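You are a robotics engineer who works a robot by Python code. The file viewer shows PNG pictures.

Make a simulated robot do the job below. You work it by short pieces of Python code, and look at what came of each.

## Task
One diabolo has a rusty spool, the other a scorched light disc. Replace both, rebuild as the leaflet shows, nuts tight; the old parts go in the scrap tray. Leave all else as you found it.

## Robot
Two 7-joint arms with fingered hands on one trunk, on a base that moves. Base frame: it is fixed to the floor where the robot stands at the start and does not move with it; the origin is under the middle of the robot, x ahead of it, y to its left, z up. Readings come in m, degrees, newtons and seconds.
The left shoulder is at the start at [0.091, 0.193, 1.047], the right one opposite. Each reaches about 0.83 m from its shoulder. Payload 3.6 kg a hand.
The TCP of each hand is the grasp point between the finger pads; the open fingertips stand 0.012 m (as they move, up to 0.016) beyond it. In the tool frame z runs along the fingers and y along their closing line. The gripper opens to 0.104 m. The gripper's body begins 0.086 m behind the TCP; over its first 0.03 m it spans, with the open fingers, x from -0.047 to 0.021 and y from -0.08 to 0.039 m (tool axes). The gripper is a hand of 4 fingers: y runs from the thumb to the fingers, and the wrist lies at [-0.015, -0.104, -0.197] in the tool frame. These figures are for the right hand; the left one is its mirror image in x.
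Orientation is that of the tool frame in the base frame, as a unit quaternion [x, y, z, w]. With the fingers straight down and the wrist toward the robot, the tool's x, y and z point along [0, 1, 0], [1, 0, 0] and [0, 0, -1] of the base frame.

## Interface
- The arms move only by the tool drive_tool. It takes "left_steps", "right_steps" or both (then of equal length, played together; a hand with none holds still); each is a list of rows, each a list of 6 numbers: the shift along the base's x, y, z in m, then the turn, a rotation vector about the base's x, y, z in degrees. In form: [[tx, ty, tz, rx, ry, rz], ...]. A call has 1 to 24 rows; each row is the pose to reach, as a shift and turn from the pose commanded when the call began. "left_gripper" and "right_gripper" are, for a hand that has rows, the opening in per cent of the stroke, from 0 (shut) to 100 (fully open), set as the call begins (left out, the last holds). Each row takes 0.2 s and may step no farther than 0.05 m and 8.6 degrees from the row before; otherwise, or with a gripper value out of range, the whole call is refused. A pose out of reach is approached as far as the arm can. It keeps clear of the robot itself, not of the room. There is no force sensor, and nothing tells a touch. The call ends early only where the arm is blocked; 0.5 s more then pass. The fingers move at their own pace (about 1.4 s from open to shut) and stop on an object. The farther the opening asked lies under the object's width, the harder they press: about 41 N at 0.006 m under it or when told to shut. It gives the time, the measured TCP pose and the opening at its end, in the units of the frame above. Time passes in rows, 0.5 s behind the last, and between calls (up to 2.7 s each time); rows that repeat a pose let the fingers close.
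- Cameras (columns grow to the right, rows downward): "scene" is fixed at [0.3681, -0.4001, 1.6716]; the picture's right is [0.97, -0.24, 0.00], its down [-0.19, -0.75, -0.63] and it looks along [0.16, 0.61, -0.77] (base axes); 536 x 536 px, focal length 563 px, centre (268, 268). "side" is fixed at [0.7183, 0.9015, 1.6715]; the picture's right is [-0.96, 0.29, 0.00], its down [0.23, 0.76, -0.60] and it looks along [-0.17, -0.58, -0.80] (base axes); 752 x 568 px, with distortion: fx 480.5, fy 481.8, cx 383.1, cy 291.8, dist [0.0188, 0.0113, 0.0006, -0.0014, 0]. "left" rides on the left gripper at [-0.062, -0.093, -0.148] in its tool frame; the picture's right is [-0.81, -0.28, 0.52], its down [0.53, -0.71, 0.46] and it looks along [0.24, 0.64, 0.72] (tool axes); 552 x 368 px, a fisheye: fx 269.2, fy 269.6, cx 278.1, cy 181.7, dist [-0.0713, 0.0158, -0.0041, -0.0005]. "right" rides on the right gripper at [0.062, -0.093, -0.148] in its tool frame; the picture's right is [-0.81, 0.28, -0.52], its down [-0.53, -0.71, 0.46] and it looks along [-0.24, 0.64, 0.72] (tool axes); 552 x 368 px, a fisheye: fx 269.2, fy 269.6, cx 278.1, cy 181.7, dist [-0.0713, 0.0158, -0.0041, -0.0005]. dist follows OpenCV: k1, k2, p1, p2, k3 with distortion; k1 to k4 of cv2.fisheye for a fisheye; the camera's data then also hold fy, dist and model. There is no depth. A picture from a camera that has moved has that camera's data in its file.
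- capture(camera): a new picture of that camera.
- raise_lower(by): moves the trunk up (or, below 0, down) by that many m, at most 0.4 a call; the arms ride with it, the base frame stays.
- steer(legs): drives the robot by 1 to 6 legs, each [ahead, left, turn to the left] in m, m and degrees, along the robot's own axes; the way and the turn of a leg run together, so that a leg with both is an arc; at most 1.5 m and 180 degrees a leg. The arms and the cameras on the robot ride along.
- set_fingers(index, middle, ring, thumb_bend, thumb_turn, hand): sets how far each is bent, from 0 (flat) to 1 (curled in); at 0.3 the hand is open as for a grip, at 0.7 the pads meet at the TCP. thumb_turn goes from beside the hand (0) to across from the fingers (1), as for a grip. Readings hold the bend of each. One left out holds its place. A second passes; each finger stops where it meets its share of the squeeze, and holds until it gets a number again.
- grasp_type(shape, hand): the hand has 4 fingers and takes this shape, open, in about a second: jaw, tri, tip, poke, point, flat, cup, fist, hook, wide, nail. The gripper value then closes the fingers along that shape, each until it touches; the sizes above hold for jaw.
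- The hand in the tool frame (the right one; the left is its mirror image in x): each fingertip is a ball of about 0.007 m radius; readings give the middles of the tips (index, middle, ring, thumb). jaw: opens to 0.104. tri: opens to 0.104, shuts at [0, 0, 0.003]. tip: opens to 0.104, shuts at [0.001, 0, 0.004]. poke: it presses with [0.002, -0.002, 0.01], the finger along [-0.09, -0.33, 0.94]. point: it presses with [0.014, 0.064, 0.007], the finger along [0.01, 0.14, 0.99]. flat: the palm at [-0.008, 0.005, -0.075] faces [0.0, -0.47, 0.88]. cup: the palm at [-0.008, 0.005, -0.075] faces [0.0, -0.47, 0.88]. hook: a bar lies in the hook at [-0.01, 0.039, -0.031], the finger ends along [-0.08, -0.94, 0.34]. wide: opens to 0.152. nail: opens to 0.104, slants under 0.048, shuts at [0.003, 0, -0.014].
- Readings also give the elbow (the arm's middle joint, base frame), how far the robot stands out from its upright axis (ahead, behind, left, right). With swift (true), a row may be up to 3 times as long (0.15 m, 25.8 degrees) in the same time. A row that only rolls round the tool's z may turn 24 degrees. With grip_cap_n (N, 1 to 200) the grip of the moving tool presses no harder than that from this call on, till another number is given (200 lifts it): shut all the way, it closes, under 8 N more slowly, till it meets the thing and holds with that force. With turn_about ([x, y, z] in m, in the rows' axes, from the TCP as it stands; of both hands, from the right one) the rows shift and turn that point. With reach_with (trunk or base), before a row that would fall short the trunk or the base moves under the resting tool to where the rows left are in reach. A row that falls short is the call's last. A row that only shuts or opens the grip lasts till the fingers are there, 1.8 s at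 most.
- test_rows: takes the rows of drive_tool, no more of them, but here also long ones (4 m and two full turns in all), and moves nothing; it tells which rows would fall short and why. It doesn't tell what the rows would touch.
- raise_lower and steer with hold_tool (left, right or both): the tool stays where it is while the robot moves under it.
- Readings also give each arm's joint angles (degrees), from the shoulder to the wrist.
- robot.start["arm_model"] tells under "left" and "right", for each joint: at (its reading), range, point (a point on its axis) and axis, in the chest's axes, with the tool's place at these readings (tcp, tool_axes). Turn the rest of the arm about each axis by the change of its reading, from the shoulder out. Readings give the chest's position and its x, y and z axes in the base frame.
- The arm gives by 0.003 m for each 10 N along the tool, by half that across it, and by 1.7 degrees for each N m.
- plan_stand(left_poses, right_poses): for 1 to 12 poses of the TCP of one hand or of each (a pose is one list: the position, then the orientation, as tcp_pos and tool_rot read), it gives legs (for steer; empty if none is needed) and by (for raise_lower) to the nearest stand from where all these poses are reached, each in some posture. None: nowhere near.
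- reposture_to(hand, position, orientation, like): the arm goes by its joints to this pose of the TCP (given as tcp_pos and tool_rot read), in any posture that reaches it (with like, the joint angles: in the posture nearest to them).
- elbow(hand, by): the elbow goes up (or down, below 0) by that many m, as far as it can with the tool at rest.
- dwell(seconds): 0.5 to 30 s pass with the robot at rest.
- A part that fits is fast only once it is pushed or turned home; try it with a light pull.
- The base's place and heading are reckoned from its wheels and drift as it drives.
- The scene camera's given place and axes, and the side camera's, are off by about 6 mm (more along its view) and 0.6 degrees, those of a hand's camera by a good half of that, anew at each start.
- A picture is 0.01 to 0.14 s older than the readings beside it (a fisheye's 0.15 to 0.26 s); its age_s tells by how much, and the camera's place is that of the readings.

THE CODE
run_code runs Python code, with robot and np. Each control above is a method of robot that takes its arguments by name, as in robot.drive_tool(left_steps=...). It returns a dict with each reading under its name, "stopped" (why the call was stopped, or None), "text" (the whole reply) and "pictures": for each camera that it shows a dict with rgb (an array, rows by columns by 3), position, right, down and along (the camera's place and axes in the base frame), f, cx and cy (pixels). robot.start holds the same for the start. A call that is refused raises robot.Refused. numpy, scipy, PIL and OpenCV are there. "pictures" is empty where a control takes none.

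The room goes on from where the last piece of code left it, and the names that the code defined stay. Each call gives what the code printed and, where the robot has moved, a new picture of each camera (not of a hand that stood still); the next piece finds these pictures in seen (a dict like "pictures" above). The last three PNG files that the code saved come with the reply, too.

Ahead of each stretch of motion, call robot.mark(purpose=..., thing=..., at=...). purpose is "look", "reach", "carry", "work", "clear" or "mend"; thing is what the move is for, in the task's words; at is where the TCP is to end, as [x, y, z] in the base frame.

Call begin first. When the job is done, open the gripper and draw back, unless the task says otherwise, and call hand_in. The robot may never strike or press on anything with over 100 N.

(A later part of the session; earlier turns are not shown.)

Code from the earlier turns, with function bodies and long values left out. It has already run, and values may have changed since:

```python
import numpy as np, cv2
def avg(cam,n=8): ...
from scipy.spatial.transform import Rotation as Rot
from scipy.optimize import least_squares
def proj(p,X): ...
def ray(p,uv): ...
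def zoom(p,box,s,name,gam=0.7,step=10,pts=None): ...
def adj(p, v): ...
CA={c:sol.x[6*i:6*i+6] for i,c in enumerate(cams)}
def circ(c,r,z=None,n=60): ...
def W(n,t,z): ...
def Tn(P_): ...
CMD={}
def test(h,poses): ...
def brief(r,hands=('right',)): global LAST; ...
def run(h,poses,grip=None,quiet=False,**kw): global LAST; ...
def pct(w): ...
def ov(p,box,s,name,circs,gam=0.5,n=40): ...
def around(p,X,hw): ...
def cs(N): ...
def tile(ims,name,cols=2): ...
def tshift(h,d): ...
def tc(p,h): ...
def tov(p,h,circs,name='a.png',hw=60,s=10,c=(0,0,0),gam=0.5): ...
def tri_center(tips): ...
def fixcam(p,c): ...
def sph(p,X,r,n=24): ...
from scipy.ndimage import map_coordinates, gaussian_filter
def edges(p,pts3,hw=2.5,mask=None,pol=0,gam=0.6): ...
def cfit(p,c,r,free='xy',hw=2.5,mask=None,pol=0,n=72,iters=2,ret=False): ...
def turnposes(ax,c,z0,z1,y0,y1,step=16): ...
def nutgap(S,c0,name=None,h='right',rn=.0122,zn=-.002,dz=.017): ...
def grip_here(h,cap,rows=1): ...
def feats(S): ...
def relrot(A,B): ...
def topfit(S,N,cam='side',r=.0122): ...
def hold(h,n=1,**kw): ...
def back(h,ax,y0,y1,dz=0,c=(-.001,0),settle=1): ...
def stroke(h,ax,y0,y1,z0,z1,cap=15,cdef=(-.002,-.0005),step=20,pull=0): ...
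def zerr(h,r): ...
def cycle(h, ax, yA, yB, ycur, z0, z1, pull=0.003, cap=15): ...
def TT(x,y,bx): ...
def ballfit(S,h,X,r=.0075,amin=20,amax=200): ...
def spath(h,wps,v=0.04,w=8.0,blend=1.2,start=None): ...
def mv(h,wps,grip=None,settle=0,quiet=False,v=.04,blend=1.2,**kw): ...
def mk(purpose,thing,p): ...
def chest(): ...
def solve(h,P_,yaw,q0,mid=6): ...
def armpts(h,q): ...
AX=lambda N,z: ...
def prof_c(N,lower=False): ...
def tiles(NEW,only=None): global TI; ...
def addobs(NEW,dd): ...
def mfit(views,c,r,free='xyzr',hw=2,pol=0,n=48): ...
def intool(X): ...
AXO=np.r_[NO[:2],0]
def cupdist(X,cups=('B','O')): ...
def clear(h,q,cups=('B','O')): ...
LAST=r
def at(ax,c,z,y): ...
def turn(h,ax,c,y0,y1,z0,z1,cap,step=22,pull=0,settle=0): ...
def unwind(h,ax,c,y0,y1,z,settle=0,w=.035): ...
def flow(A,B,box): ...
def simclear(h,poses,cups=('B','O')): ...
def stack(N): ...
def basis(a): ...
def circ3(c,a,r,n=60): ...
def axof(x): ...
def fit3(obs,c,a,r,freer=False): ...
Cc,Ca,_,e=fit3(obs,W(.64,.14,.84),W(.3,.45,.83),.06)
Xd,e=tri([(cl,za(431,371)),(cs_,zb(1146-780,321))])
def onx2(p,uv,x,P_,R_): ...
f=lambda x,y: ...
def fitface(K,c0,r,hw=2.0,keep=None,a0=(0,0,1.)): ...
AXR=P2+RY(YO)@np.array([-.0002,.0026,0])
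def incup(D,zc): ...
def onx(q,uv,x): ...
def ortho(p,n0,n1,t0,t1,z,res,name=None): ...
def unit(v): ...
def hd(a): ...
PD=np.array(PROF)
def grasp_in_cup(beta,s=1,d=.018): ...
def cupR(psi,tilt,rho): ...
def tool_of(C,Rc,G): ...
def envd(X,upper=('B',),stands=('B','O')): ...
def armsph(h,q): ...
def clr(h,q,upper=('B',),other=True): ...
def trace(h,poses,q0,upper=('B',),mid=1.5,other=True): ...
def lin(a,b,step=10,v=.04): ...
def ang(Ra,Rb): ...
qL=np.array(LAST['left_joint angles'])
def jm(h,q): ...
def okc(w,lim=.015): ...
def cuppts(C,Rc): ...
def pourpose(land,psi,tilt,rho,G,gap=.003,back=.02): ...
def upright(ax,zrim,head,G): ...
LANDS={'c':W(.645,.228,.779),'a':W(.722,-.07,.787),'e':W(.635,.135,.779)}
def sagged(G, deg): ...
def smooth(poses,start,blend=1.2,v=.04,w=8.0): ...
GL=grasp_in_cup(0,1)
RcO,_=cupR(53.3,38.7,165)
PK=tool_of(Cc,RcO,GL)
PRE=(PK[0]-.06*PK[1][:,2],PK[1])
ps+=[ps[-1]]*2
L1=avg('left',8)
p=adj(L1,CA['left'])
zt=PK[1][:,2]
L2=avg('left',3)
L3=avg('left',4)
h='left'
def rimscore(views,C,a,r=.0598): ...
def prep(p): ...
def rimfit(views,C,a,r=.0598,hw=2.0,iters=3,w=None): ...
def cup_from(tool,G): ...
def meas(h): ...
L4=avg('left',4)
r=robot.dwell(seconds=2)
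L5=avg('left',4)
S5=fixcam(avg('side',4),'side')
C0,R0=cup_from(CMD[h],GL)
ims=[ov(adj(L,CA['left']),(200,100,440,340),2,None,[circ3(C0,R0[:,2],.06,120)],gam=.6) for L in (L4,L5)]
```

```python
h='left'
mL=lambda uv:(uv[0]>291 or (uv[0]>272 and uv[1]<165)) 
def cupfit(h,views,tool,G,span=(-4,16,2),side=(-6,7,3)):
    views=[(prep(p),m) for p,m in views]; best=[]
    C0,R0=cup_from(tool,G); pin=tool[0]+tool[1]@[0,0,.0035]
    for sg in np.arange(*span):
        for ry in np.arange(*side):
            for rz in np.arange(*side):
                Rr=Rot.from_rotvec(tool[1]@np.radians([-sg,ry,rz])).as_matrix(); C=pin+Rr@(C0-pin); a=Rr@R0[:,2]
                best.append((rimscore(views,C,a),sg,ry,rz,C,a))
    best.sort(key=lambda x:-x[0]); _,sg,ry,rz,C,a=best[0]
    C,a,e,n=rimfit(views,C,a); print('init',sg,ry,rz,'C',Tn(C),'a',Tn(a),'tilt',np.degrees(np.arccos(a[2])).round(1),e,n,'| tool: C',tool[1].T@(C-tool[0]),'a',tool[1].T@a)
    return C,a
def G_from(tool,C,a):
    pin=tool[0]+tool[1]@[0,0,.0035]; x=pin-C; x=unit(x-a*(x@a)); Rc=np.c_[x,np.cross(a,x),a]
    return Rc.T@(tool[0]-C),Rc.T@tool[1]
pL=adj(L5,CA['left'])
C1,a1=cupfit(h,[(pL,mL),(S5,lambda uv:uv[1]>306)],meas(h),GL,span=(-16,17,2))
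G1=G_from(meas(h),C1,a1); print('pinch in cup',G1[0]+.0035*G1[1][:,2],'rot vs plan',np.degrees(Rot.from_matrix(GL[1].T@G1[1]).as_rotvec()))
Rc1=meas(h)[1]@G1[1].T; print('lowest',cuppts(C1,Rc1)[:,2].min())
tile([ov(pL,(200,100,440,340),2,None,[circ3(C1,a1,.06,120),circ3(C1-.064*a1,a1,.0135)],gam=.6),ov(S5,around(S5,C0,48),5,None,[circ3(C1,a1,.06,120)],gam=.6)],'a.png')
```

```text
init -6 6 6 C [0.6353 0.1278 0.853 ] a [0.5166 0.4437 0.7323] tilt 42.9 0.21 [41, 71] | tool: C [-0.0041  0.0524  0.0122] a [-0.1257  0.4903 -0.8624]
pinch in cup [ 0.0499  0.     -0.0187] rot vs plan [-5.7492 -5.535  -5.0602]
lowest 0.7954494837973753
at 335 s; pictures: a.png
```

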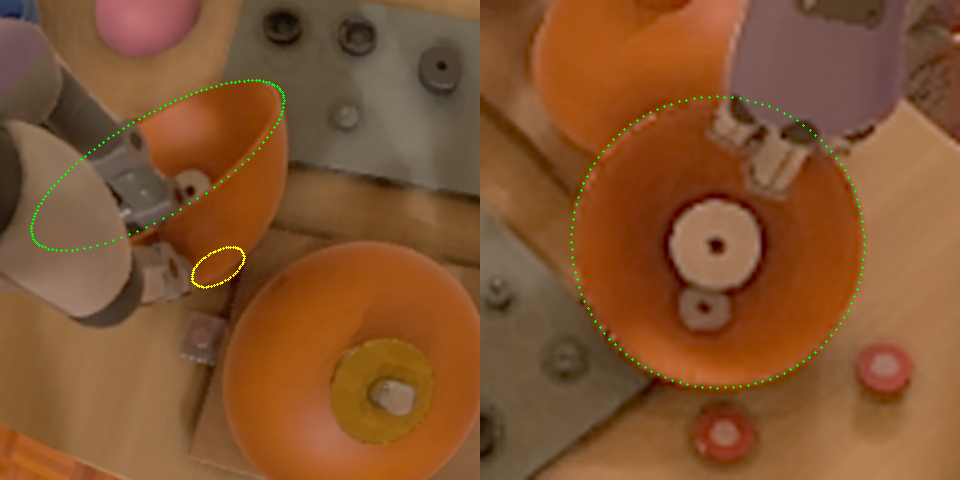

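```python
h='left'; LC=W(.644,.232,.779); PSI=75; RP=165
wp=[pourpose(LC,PSI,55,RP,G1,.022,.03)[0],pourpose(LC,PSI,78,RP,G1,.014,.03)[0]]
ps=smooth([(w[0],w[1],.025,6) for w in wp],CMD[h]); ps+=[ps[-1]]*2
print(len(ps),trace(h,ps,LAST['left_joint angles'])[:4]); print(test(h,ps)[:30])
print('cup clearance',[ (round(cuppts(*cup_from(p_,G1))[:,2].min(),3), round(min(v.min() for k,v in envd(cuppts(*cup_from(p_,G1))).items() if k!='table'),3)) for p_ in ps])
mk('carry','orange cup',wp[-1][0])
r=run(h,ps)
L6=avg('left',4); S6=fixcam(avg('side',4),'side'); pL=adj(L6,CA['left'])
C2,a2=cupfit(h,[(pL,mL),(S6,None)],meas(h),G1,span=(-12,13,2),side=(-4,5,4))
G2=G_from(meas(h),C2,a2); print('rot vs plan',np.degrees(Rot.from_matrix(GL[1].T@G2[1]).as_rotvec()),'lowest',cuppts(C2,meas(h)[1]@G2[1].T)[:,2].min())
tile([ov(pL,(200,100,440,340),2,None,[circ3(C2,a2,.06,120)],gam=.6),ov(S6,around(S6,C2,48),5,None,[circ3(C2,a2,.06,120)],gam=.6)],'a.png')
```

```text
13 (array([122.6457,  66.5306, -80.0766, 117.5705,  93.4233, -78.3895, 129.3875]), np.float64(0.0), 18, {'table': 0.088, 'B': 0.106, 'O': 0.044, 'leaf': 0.258, 'tray': 0.382, 'balls': 0.095, 'arm': 0.112})
every row is in reach
left fin
cup clearance [(np.float64(0.797), np.float64(0.014)), (np.float64(0.798), np.float64(0.019)), (np.float64(0.799), np.float64(0.024)), (np.float64(0.8), np.float64(0.029)), (np.float64(0.8), np.float64(0.035)), (np.float64(0.801), np.float64(0.04)), (np.float64(0.8), np.float64(0.045)), (np.float64(0.798), np.float64(0.047)), (np.float64(0.796), np.float64(0.045)), (np.float64(0.794), np.float64(0.043)), (np.float64(0.793), np.float64(0.042)), (np.float64(0.793), np.float64(0.042)), (np.float64(0.793), np.float64(0.042))]
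t=337.9 stopped=None
 left: T=[0.6142 0.1696 0.8965] yaw=63.4 err(mm,T)=[ 1.  -0.1 -0.1] roterr=[ 0.14 -0.17  0.03] w=0.0001 q=[129.0, 66.9, -88.7, 117.9, 94.3, -74.7, 129.4] elbow=[0.3613 0.4693 1.073 ]
   tips=[[-0.0079, 0.0042, 0.0037], [0.009, 0.0048, 0.0029], [0.0264, -0.0053, -0.0656], [0.0008, -0.0079, 0.0017]] bend=[0.7, 0.71, 1.0, 0.69, 1.0]
init 0 0 -4 C [0.6315 0.1893 0.8477] a [0.1795 0.9641 0.1957] tilt 78.7 0.23 [53, 103] | tool: C [-0.0011  0.0531  0.0157] a [-0.0494  0.4914 -0.8695]
rot vs plan [-5.4929 -2.3753 -1.5834] lowest 0.7894481677140025
at 338 s; pictures: scene, left, side, a.png
```

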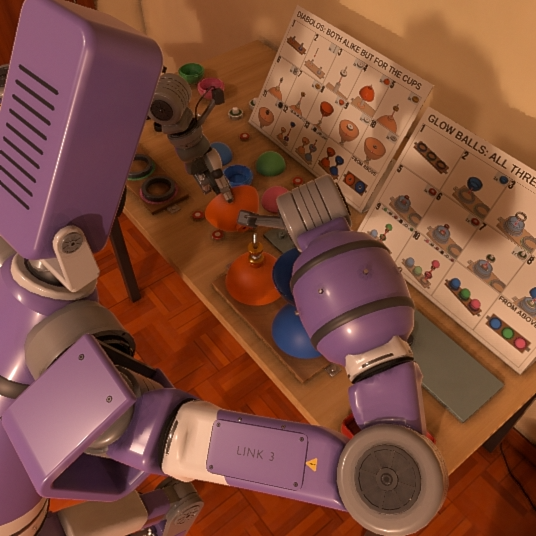

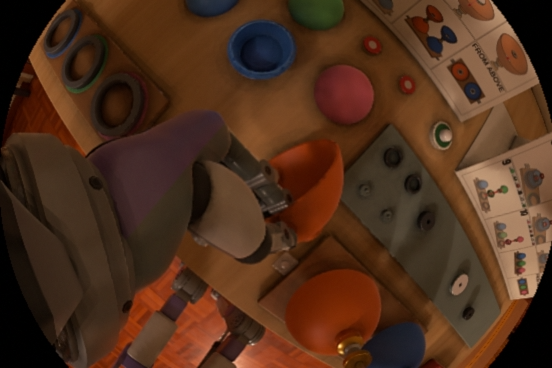

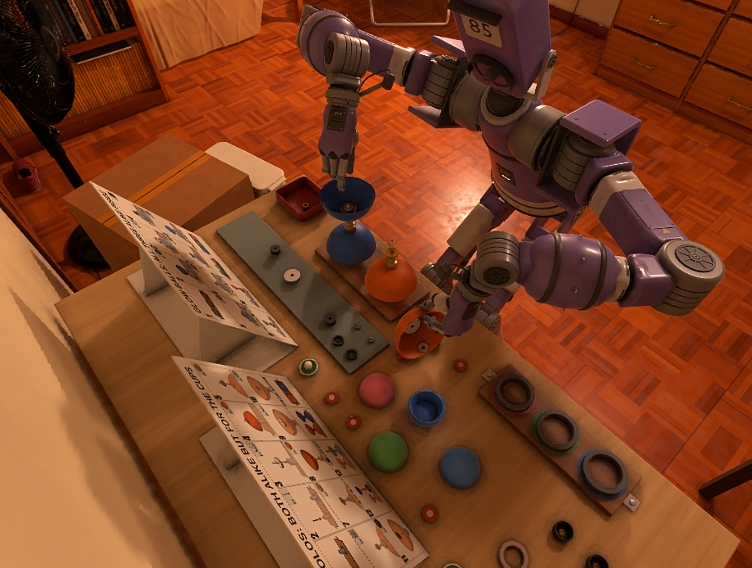

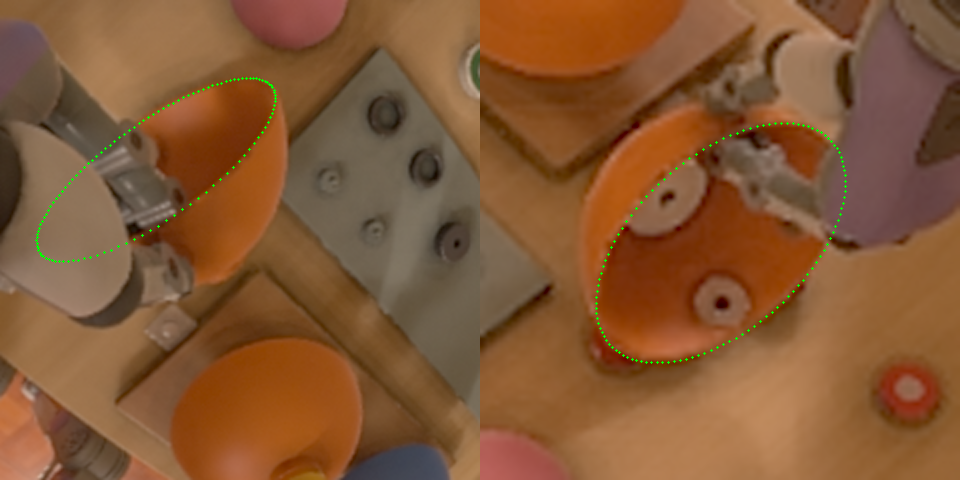

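```python
S6=fixcam(avg('side',16),'side')
C1b,Rb=cup_from(meas(h),G1); a1b=Rb[:,2]
ims=[ov(S6,around(S6,C2,32),8,None,[circ3(C2,a2,.06,120),circ3(C2-.0385*a2,a2,.0195),circ3(C1b,a1b,.06,120),circ3(C1b-.0385*a1b,a1b,.0195)],gam=.5),
     ov(S5,around(S5,C1,32),8,None,[circ3(C1,a1,.06,120),circ3(C1-.0385*a1,a1,.0195)],gam=.5)]
tile(ims,'a.png')
tile([zoom(L5,(260,130,350,250),5,None,gam=.6),zoom(L6,(260,130,350,250),5,None,gam=.6)],'b.png')
```

```text
at 338 s; pictures: a.png, b.png
```

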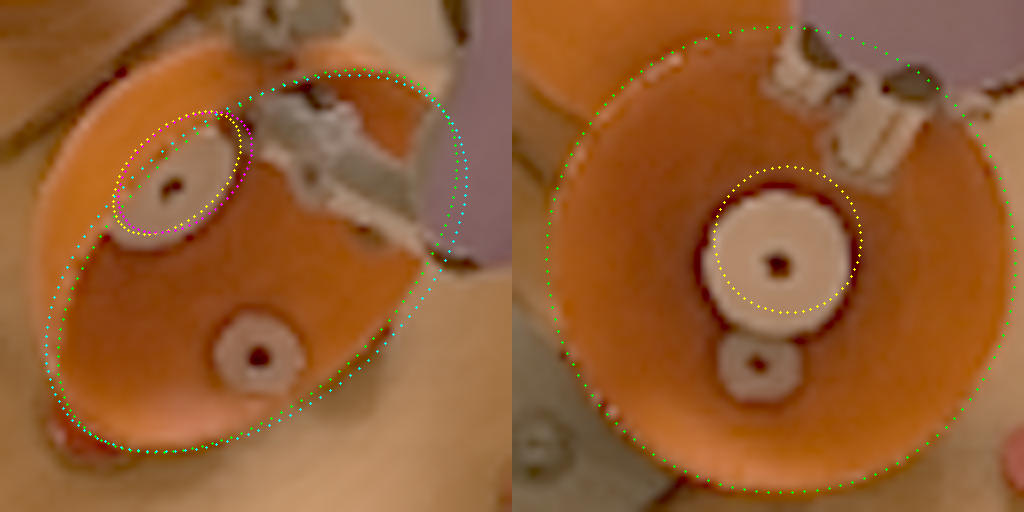

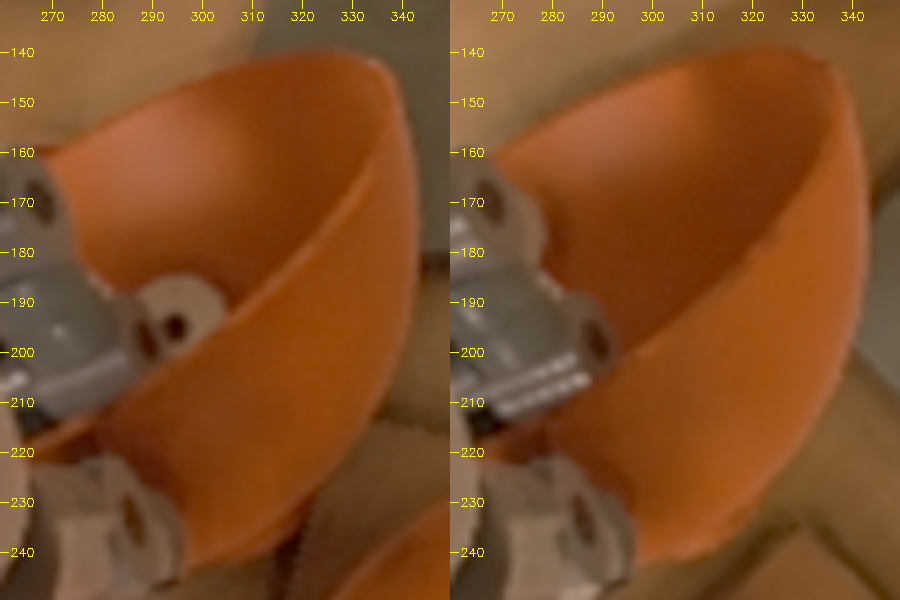

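```python
h='left'; PSI=80
def pp(n,t,tilt,gap,G=None,psi=None): return pourpose(W(n,t,.779),psi or PSI,tilt,RP,G or G1,gap,0)[0]
CELLS=[W(.665,.167,0),W(.59,.19,0),W(.59,.265,0)]
def cupdense(C,Rc):
    a=np.linspace(0,2*np.pi,72,endpoint=False); ds=np.arange(0,.0641,.004)
    return C+np.concatenate([np.c_[np.interp(d,PD[:,0],PD[:,1])*np.cos(a),np.interp(d,PD[:,0],PD[:,1])*np.sin(a),np.full(72,-d)] for d in ds])@Rc.T
def cupclr(ps,G):
    o=[]
    for p_ in ps:
        P=cupdense(*cup_from(p_,G)); c=min(np.hypot(np.maximum(np.linalg.norm(P[:,:2]-k[:2],axis=1)-.012,0),np.maximum(P[:,2]-.787,0)).min() for k in CELLS)
        o.append([P[:,2].min()-.779,c,min(v.min() for k,v in envd(P).items() if k!='table')])
    return np.round(np.min(o,0),4)
wp=[(*pp(.637,.24,80,.009),.02,5),(*pp(.637,.245,92,.004),.02,3)]
ps=smooth(wp,CMD[h]); ps+=[ps[-1]]*3
print(len(ps),trace(h,ps,LAST['left_joint angles'])[:4],cupclr(ps,G1)); print(test(h,ps)[:22])
mk('work','washer out of the orange cup',wp[-1][0])
r=run(h,ps)
S7=fixcam(avg('side',8),'side'); C_,R_=cup_from(meas(h),G1)
ov(S7,around(S7,C_,45),10,'a.png',[circ3(C_,R_[:,2],.06,120)],gam=.55)
```

```text
11 (array([115.4607,  77.2872, -78.5469, 107.9576, 107.8482, -69.8698, 112.6356]), np.float64(0.0), 26, {'table': 0.074, 'B': 0.236, 'O': 0.13, 'leaf': 0.25, 'tray': 0.473, 'balls': 0.058, 'arm': 0.28}) [0.0035 0.0094 0.0151]
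every row is in reach

t=340.2 stopped=None
 left: T=[0.6223 0.2363 0.8931] yaw=63.4 err(mm,T)=[0.9 0.6 0.4] roterr=[ 0.07 -0.18 -0.01] w=0.0001 q=[122.3, 77.4, -86.4, 108.0, 109.0, -68.2, 112.1] elbow=[0.3095 0.4939 1.0593]
   tips=[[-0.0087, 0.0042, 0.0043], [0.009, 0.0048, 0.0029], [0.0264, -0.0053, -0.0656], [-0.0005, -0.0077, 0.0017]] bend=[0.7, 0.71, 1.0, 0.69, 1.0]
at 340 s; pictures: scene, left, side, a.png
```

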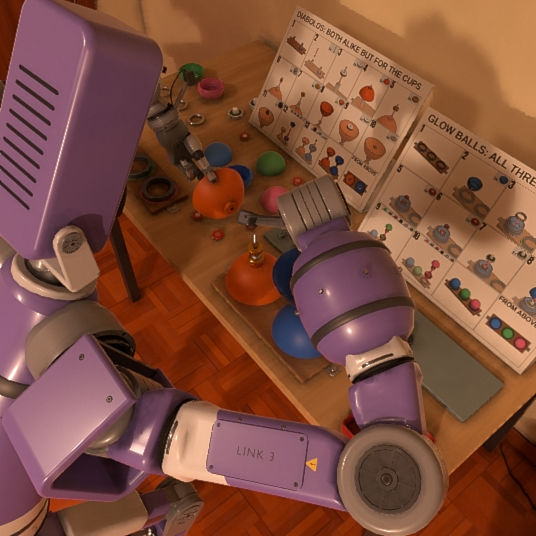

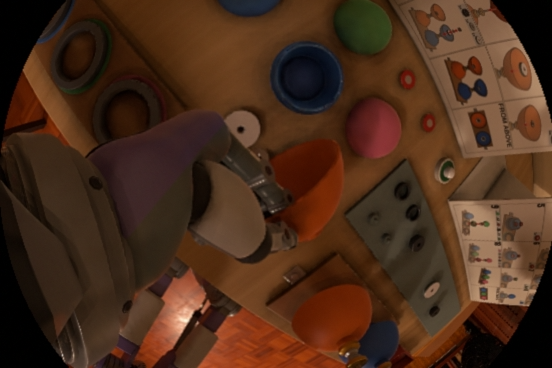

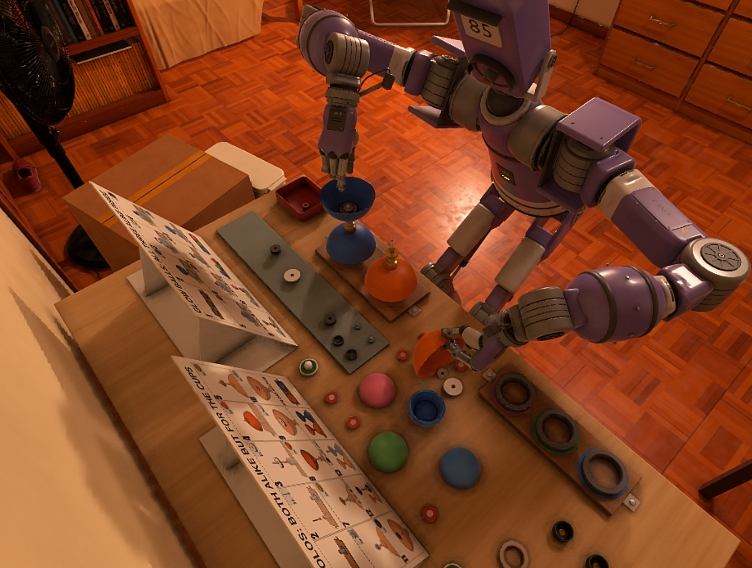

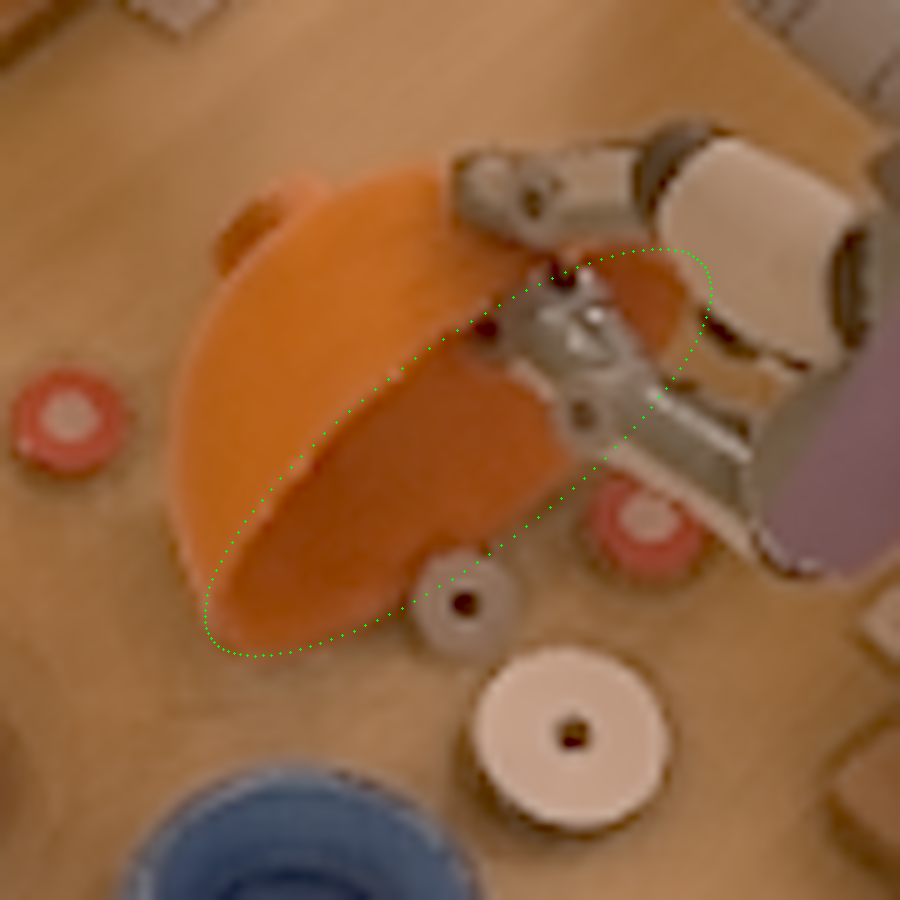

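```python
h='left'
wp=[(*pp(.634,.222,95,.005),.008,3),(*pp(.631,.205,93,.012),.015,3)]
ps=smooth(wp,CMD[h]); ps+=[ps[-1]]
print(len(ps),cupclr(ps,G1))
r=run(h,ps)
S8=fixcam(avg('side',8),'side'); L8=avg('left',6); C_,R_=cup_from(meas(h),G1)
ov(S8,around(S8,W(.635,.25,.79),45),10,'a.png',[circ3(C_,R_[:,2],.06,120)],gam=.55)
```

```text
6 [0.0036 0.0118 0.0188]
t=341.5 stopped=None
 left: T=[0.615  0.1965 0.9008] yaw=63.0 err(mm,T)=[-0.8 -1.1 -0.1] roterr=[-0.2   0.1  -0.12] w=0.0001 q=[122.3, 75.1, -85.4, 113.0, 107.4, -66.6, 119.8] elbow=[0.3244 0.4895 1.0609]
   tips=[[-0.0087, 0.0042, 0.0043], [0.009, 0.0048, 0.0029], [0.0264, -0.0053, -0.0656], [-0.0005, -0.0077, 0.0017]] bend=[0.7, 0.71, 1.0, 0.69, 1.0]
at 342 s; pictures: scene, left, side, a.png
```

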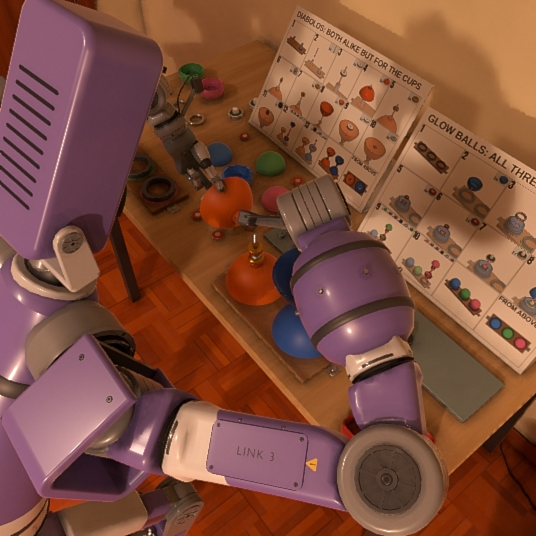

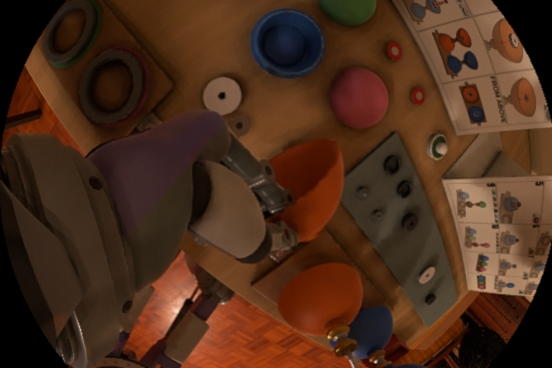

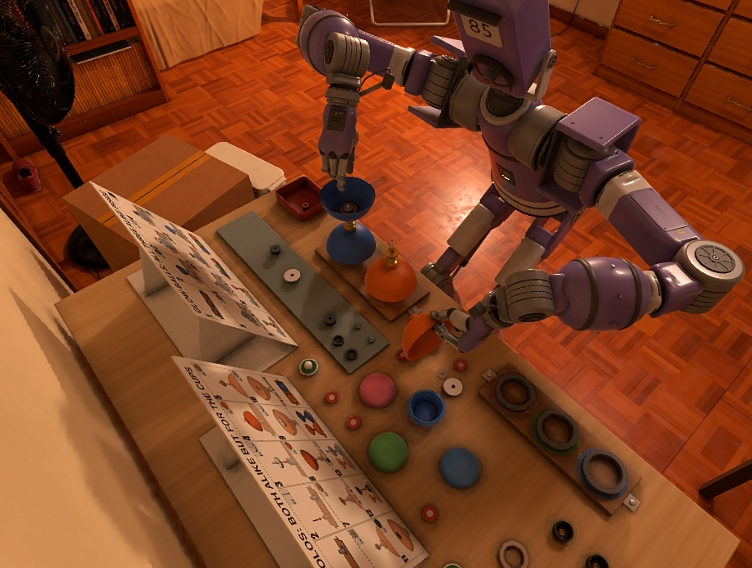

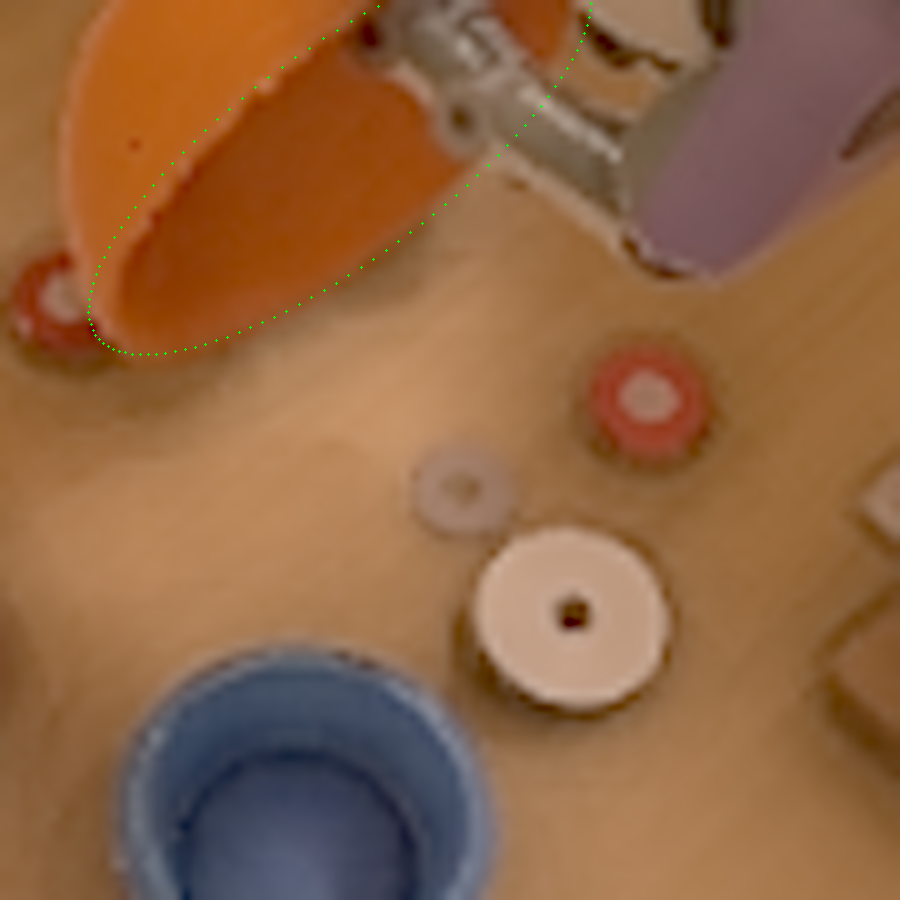

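```python
h='left'; HEAD=90
U1=upright(AXR,1.032,HEAD,G1)
A=CMD[h]; rv=Rot.from_matrix(U1[1]@A[1].T).as_rotvec(); print('rot',np.degrees(np.linalg.norm(rv)),Tn(unit(rv)))
def cuppose(C,R): Rc=R@G1[1].T; return C+Rc@G1[0],R
Rf=lambda f:Rot.from_rotvec(rv*f).as_matrix()@A[1]
wp=[cuppose(W(.62,.19,.92),Rf(.15)),cuppose(W(.60,.15,1.02),Rf(.55)),cuppose(AX(AXR,1.045)+W(.005,.02,0),Rf(.93)),(*U1,.02,4)]
ps=smooth(wp,CMD[h]); ps+=[ps[-1]]*2
q,e,mg,w,qs=trace(h,ps,LAST['left_joint angles']); print(len(ps),np.round(q),e,mg,w,cupclr(ps,G1),np.abs(np.diff(qs,axis=0)).max(0).round())
print(test(h,ps[:24])[:300])
```

```text
rot 162.86352438466085 [ 0.032  -0.7329 -0.6796]
25 [101.  55. -45. 110. 128. -65. -33.] 0.0 23 {'table': 0.089, 'B': 0.126, 'O': 0.087, 'leaf': 0.262, 'tray': 0.405, 'balls': 0.089, 'arm': 0.142} [0.0208 0.0213 0.0235] [1. 4. 3. 3. 3. 2. 9.]
every row is in reach
left fingertips at the last pose, as now bent (base frame): [[0.48, 0.293, 1.016], [0.496, 0.301, 1.015], [0.498, 0.35, 1.067], [0.482, 0.307, 1.011]]
at 342 s; pictures: scene, side
```

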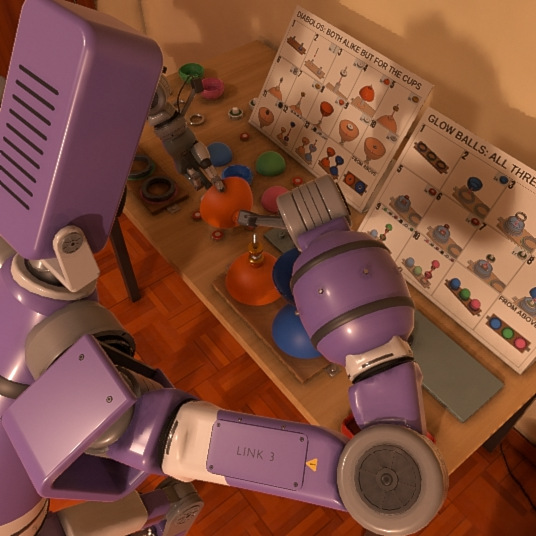

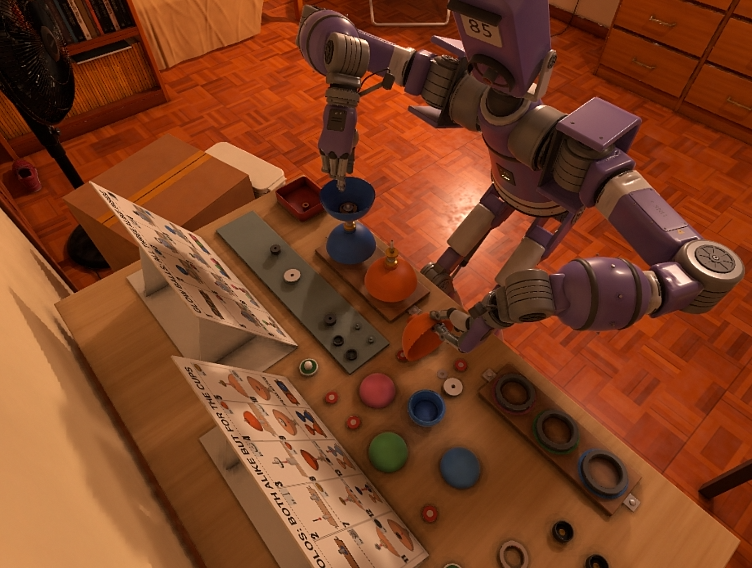

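```python
h='left'
R0ref=avg('right',6)   # right hand camera: bare orange axle, for reference
mk('carry','orange cup',upright(AXR,.9735,HEAD,G1)[0])
r=run(h,ps[:24])
L9=avg('left',8); S9=fixcam(avg('side',8),'side'); C9=fixcam(avg('scene',8),'scene'); R9=avg('right',8)
C_,R_=cup_from(meas(h),G1); a_=R_[:,2]
cs=[circ3(C_,a_,.06,120),circ3(C_-.064*a_,a_,.0135),circ3(C_-.048*a_,a_,.004),circ(AX(AXR,.9465),.003)]
pL=adj(L9,CA['left']); pR=adj(R9,CA['right'])
tile([ov(pL,(200,100,440,340),2,None,cs,gam=.6),ov(S9,around(S9,C_-[0,0,.03],48),5,None,cs,gam=.6),ov(C9,around(C9,C_-[0,0,.03],48),5,None,cs,gam=.6),ov(pR,around(pR,C_-[0,0,.03],120),2,None,cs,gam=.6)],'a.png')
```

```text
t=346.7 stopped=None
 left: T=[0.5679 0.0724 1.0167] yaw=-84.1 err(mm,T)=[ 0.7 -0.3  0.4] roterr=[-0.14 -0.2  -0.14] w=0.0001 q=[119.5, 61.0, -69.1, 110.3, 140.2, -56.3, -42.3] elbow=[0.3897 0.4536 1.0504]
   tips=[[-0.0087, 0.0042, 0.0043], [0.0075, 0.0048, 0.004], [0.0264, -0.0053, -0.0656], [-0.0005, -0.0077, 0.0017]] bend=[0.7, 0.71, 1.0, 0.69, 1.0]
at 347 s; pictures: scene, left, side, a.png
```

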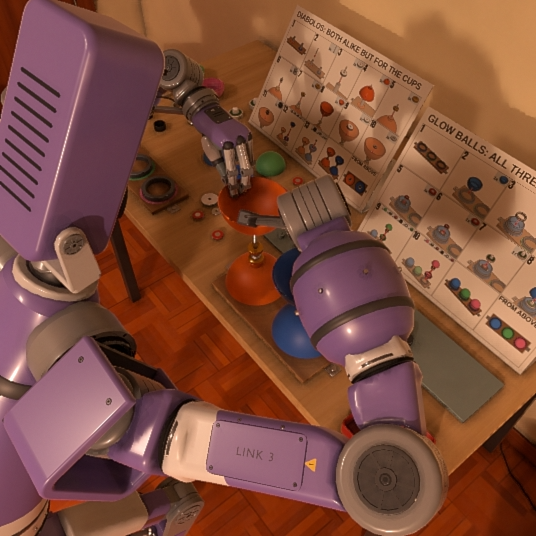

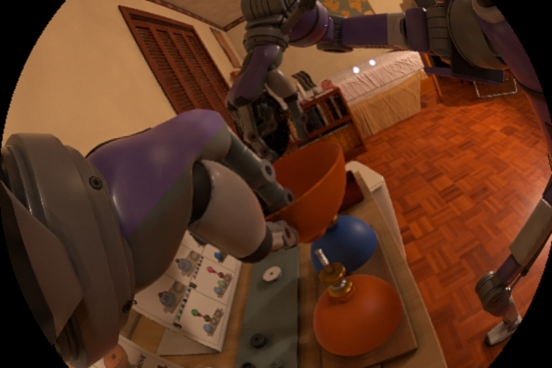

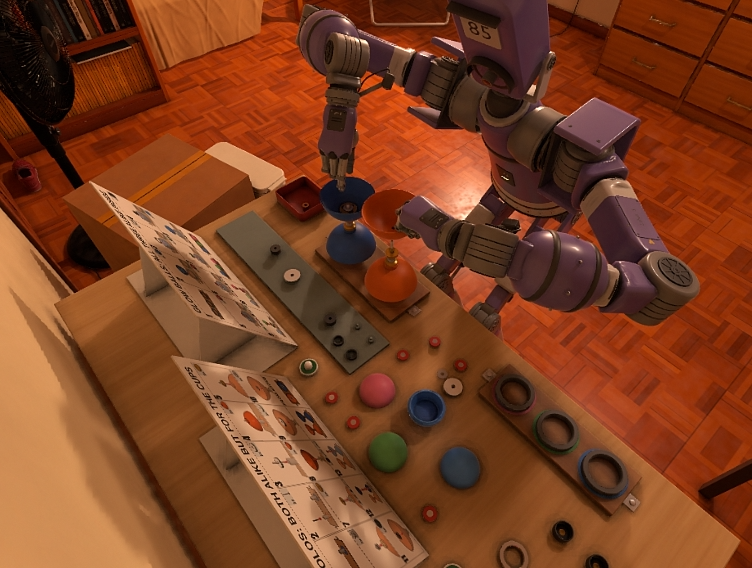

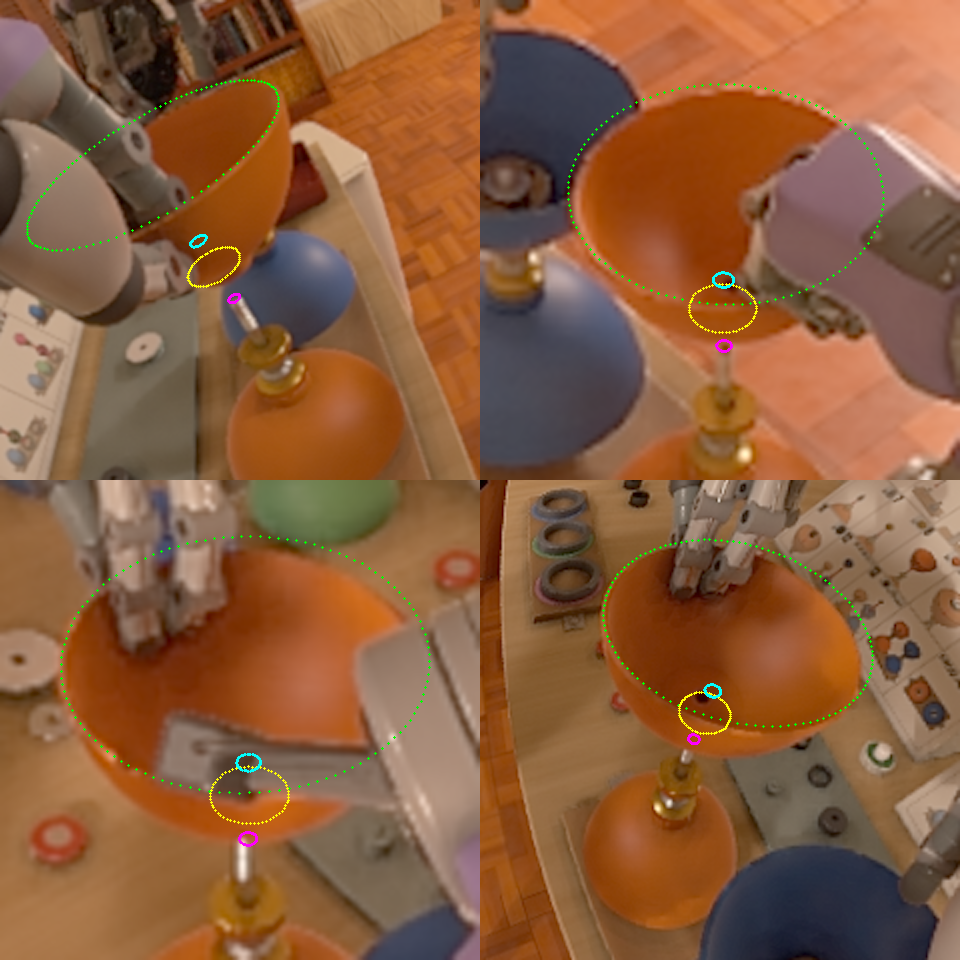

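```python
h='left'
bS=around(S9,C_-[0,0,.03],48); bC=around(C9,C_-[0,0,.03],48); bR=around(pR,C_-[0,0,.03],120); print(bS,bC,bR)
mS=lambda uv:(uv[0]-bS[0])*5<255 or ((uv[0]-bS[0])*5<335 and (uv[1]-bS[1])*5<150)
mC=lambda uv:(lambda x,y:(y<170 and x>245) or (x<160 and y>135))((uv[0]-bC[0])*5,(uv[1]-bC[1])*5)
mR=lambda uv:(lambda x,y:not(y<110 and 180<x<300))((uv[0]-bR[0])*2,(uv[1]-bR[1])*2)
V=[(pL,mL),(S9,mS),(C9,mC),(pR,mR)]
C3,a3=cupfit(h,V,meas(h),G1,span=(-6,7,1.5),side=(-4,5,2))
for sub in ([0],[3],[1,2],[0,1],[1,2,3]):
    C,a,e,n=rimfit([V[i] for i in sub],C3,a3); print(sub,Tn(C),Tn(a),'hub',Tn(C-.064*a),e,n)
print('hub',Tn(C3-.064*a3),'axle',Tn(AXR))
cs=[circ3(C3,a3,.06,120),circ3(C3-.064*a3,a3,.0135),circ3(C3-.048*a3,a3,.004),circ(AX(AXR,.9465),.003)]
tile([ov(pL,(200,100,440,340),2,None,cs,gam=.6),ov(S9,bS,5,None,cs,gam=.6),ov(C9,bC,5,None,cs,gam=.6),ov(pR,bR,2,None,cs,gam=.6)],'a.png')
ov(pL,(280,205,360,305),9,'b.png',cs+[circ(AX(AXR,.91),.014)],gam=.5)
```

```text
(343, 171, 439, 267) (206, 163, 302, 259) (62, 0, 302, 240)
init -1.5 2 -2 C [0.568  0.0209 1.0299] a [ 0.0228 -0.0263  0.9994] tilt 2.0 0.34 [44, 71, 36, 73] | tool: C [-0.0031  0.0511  0.0143] a [-0.1005  0.5172 -0.85  ]
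[0] [ 0.5665 -0.0122  1.0179] [0.0542 0.0179 0.9984] hub [ 0.5631 -0.0134  0.954 ] 0.14 [55]
[3] [0.5685 0.0226 1.027 ] [ 0.0467 -0.0214  0.9987] hub [0.5656 0.0239 0.9631] 0.19 [71]
[1, 2] [0.5667 0.0187 1.028 ] [ 0.051  -0.0616  0.9968] hub [0.5634 0.0227 0.9643] 0.33 [64, 46]
[0, 1] [0.5675 0.0227 1.031 ] [ 0.0255 -0.0223  0.9994] hub [0.5658 0.0241 0.967 ] 0.2 [48, 63]
[1, 2, 3] [0.568  0.0212 1.0279] [ 0.0559 -0.011   0.9984] hub [0.5644 0.0219 0.964 ] 0.26 [56, 52, 70]
hub [0.5665 0.0226 0.966 ] axle [0.5669 0.0211 0.    ]
at 347 s; pictures: a.png, b.png
```

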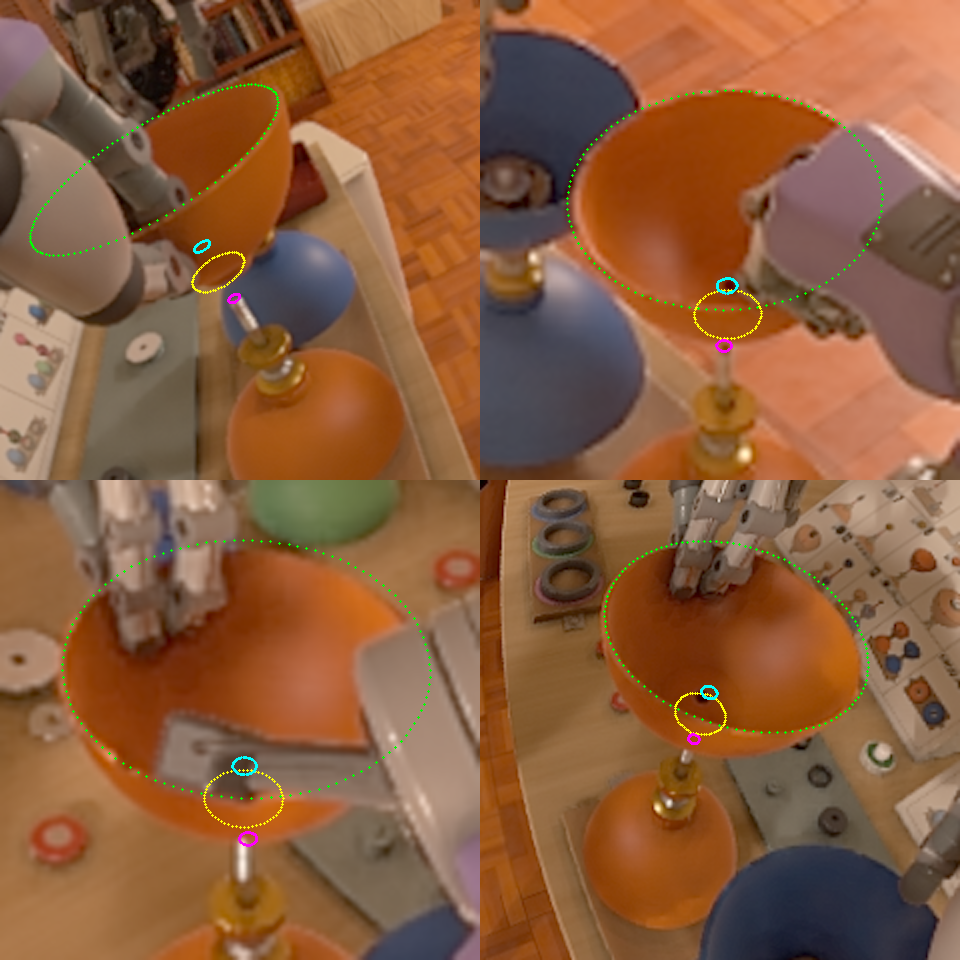

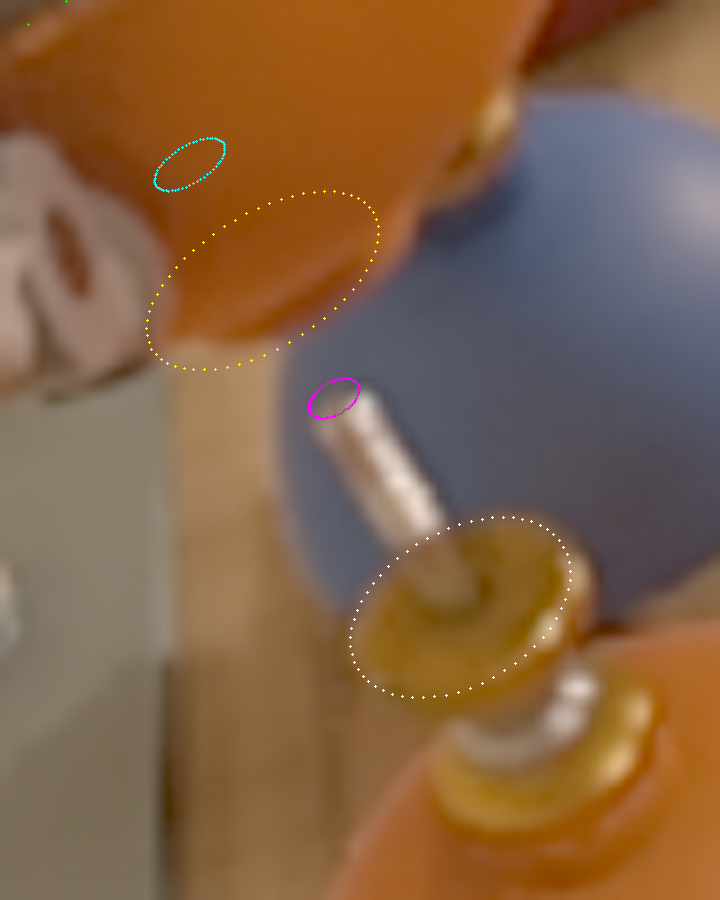

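```python
C4,a4,e,n=rimfit([V[i] for i in (1,2,3)],C3,a3,hw=2.5,iters=4); print(Tn(C4),Tn(a4),Tn(C4-.064*a4),e,n)
cs=[circ3(C4,a4,.06,120),circ3(C4-.064*a4,a4,.0135),circ3(C4-.048*a4,a4,.004),circ(AX(AXR,.9465),.003),circ(AX(AXR,.91),.014)]
ov(pR,(115,20,265,185),6,'a.png',cs,gam=.55)
tile([ov(S9,(355,182,425,262),7,None,cs,gam=.55),ov(C9,(214,168,296,258),6,None,cs,gam=.55)],'b.png')
ov(pL,(255,125,365,295),6,'c.png',cs,gam=.5)
```

```text
[0.5679 0.0214 1.0276] [ 0.0627 -0.0138  0.9979] [0.5639 0.0222 0.9637] 0.24 [54, 49, 82]
at 347 s; pictures: a.png, b.png, c.png
```

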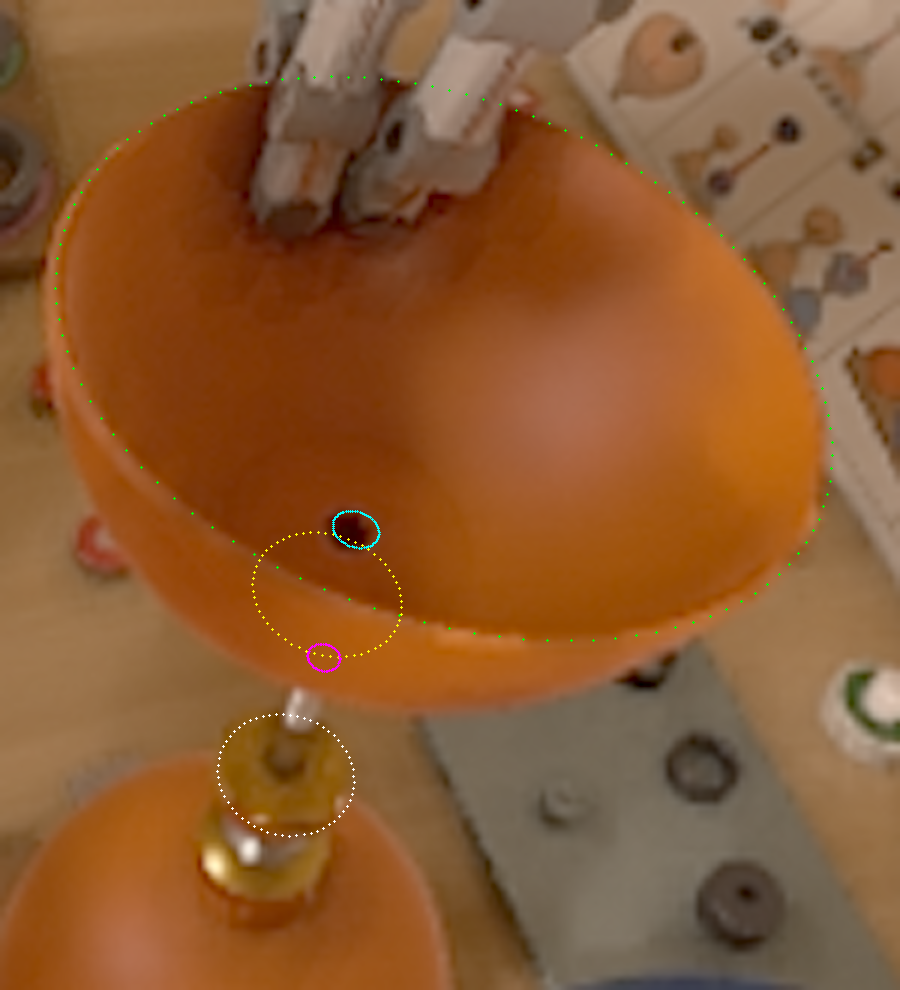

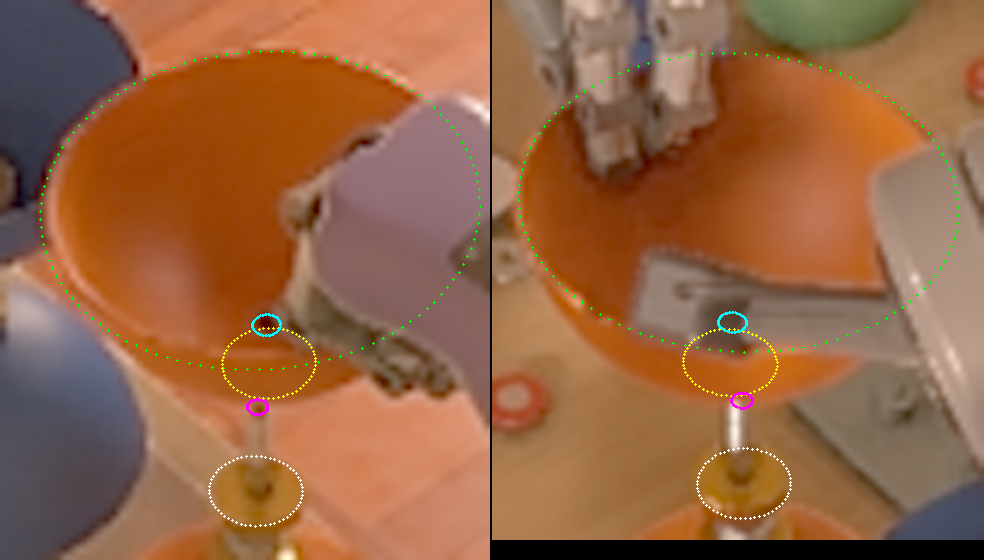

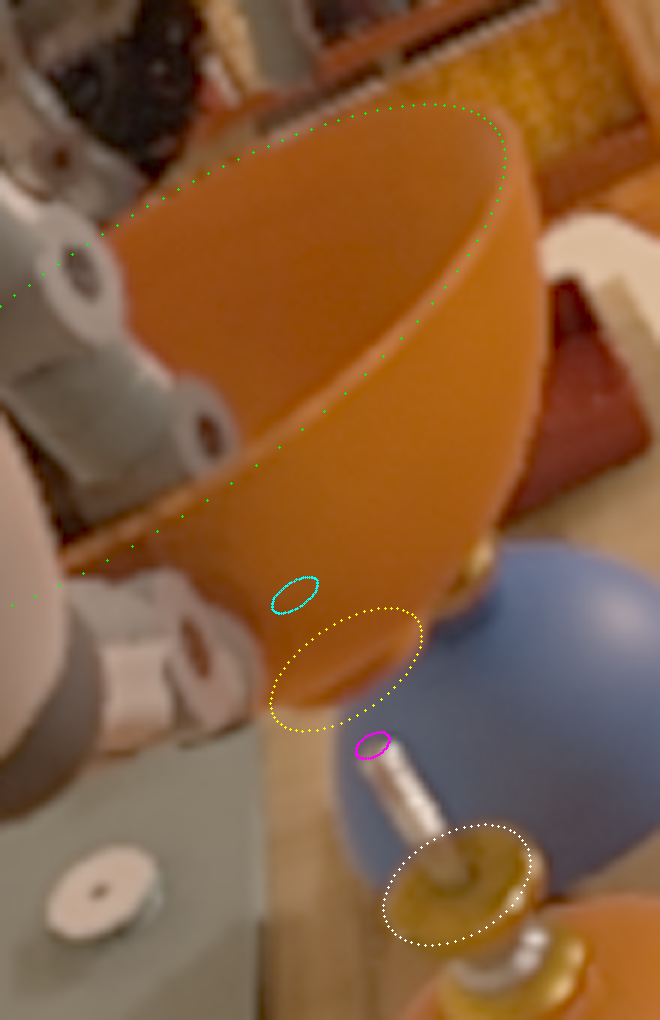

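```python
def shifted(p,d):
    p=dict(p); p['position']=np.array(p['position'])+d; return p
def tie(p,X,uv):
    """shift camera across its ray so that X lands on uv"""
    d=ray(p,uv); v=X-p['position']; return shifted(p,v-d*(v@d))
SPc=AX(AXO,.9105)
pR0=adj(R0ref,CA['right']); print('right cam moved',flow(R0ref,R9,(120,175,190,225)))
ims=[]; ties={}
for nm,p,s,hw in (('R',pR,14,17),('L',pL,11,22),('S',S9,20,12),('C',C9,20,12)):
    x,e,n=cfit(p,SPc,.014,'xy',hw=2.5); ties[nm]=x; print(nm,Tn(x[:3]),e,n)
    ims.append(ov(p,around(p,SPc+[0,0,.006],hw),s,None,[circ(x[:3],.014),circ(x[:3],.004),circ(np.r_[x[:2],.9465],.003)],gam=.5))
tile(ims,'a.png')
```

```text
right cam moved [0.11 0.11]
R [0.5666 0.0228 0.9105] 0.689 61
L [0.5662 0.0215 0.9105] 0.542 54
S [0.5669 0.0231 0.9105] 0.479 72
C [0.5667 0.0208 0.9105] 0.627 60
at 347 s; pictures: a.png
```

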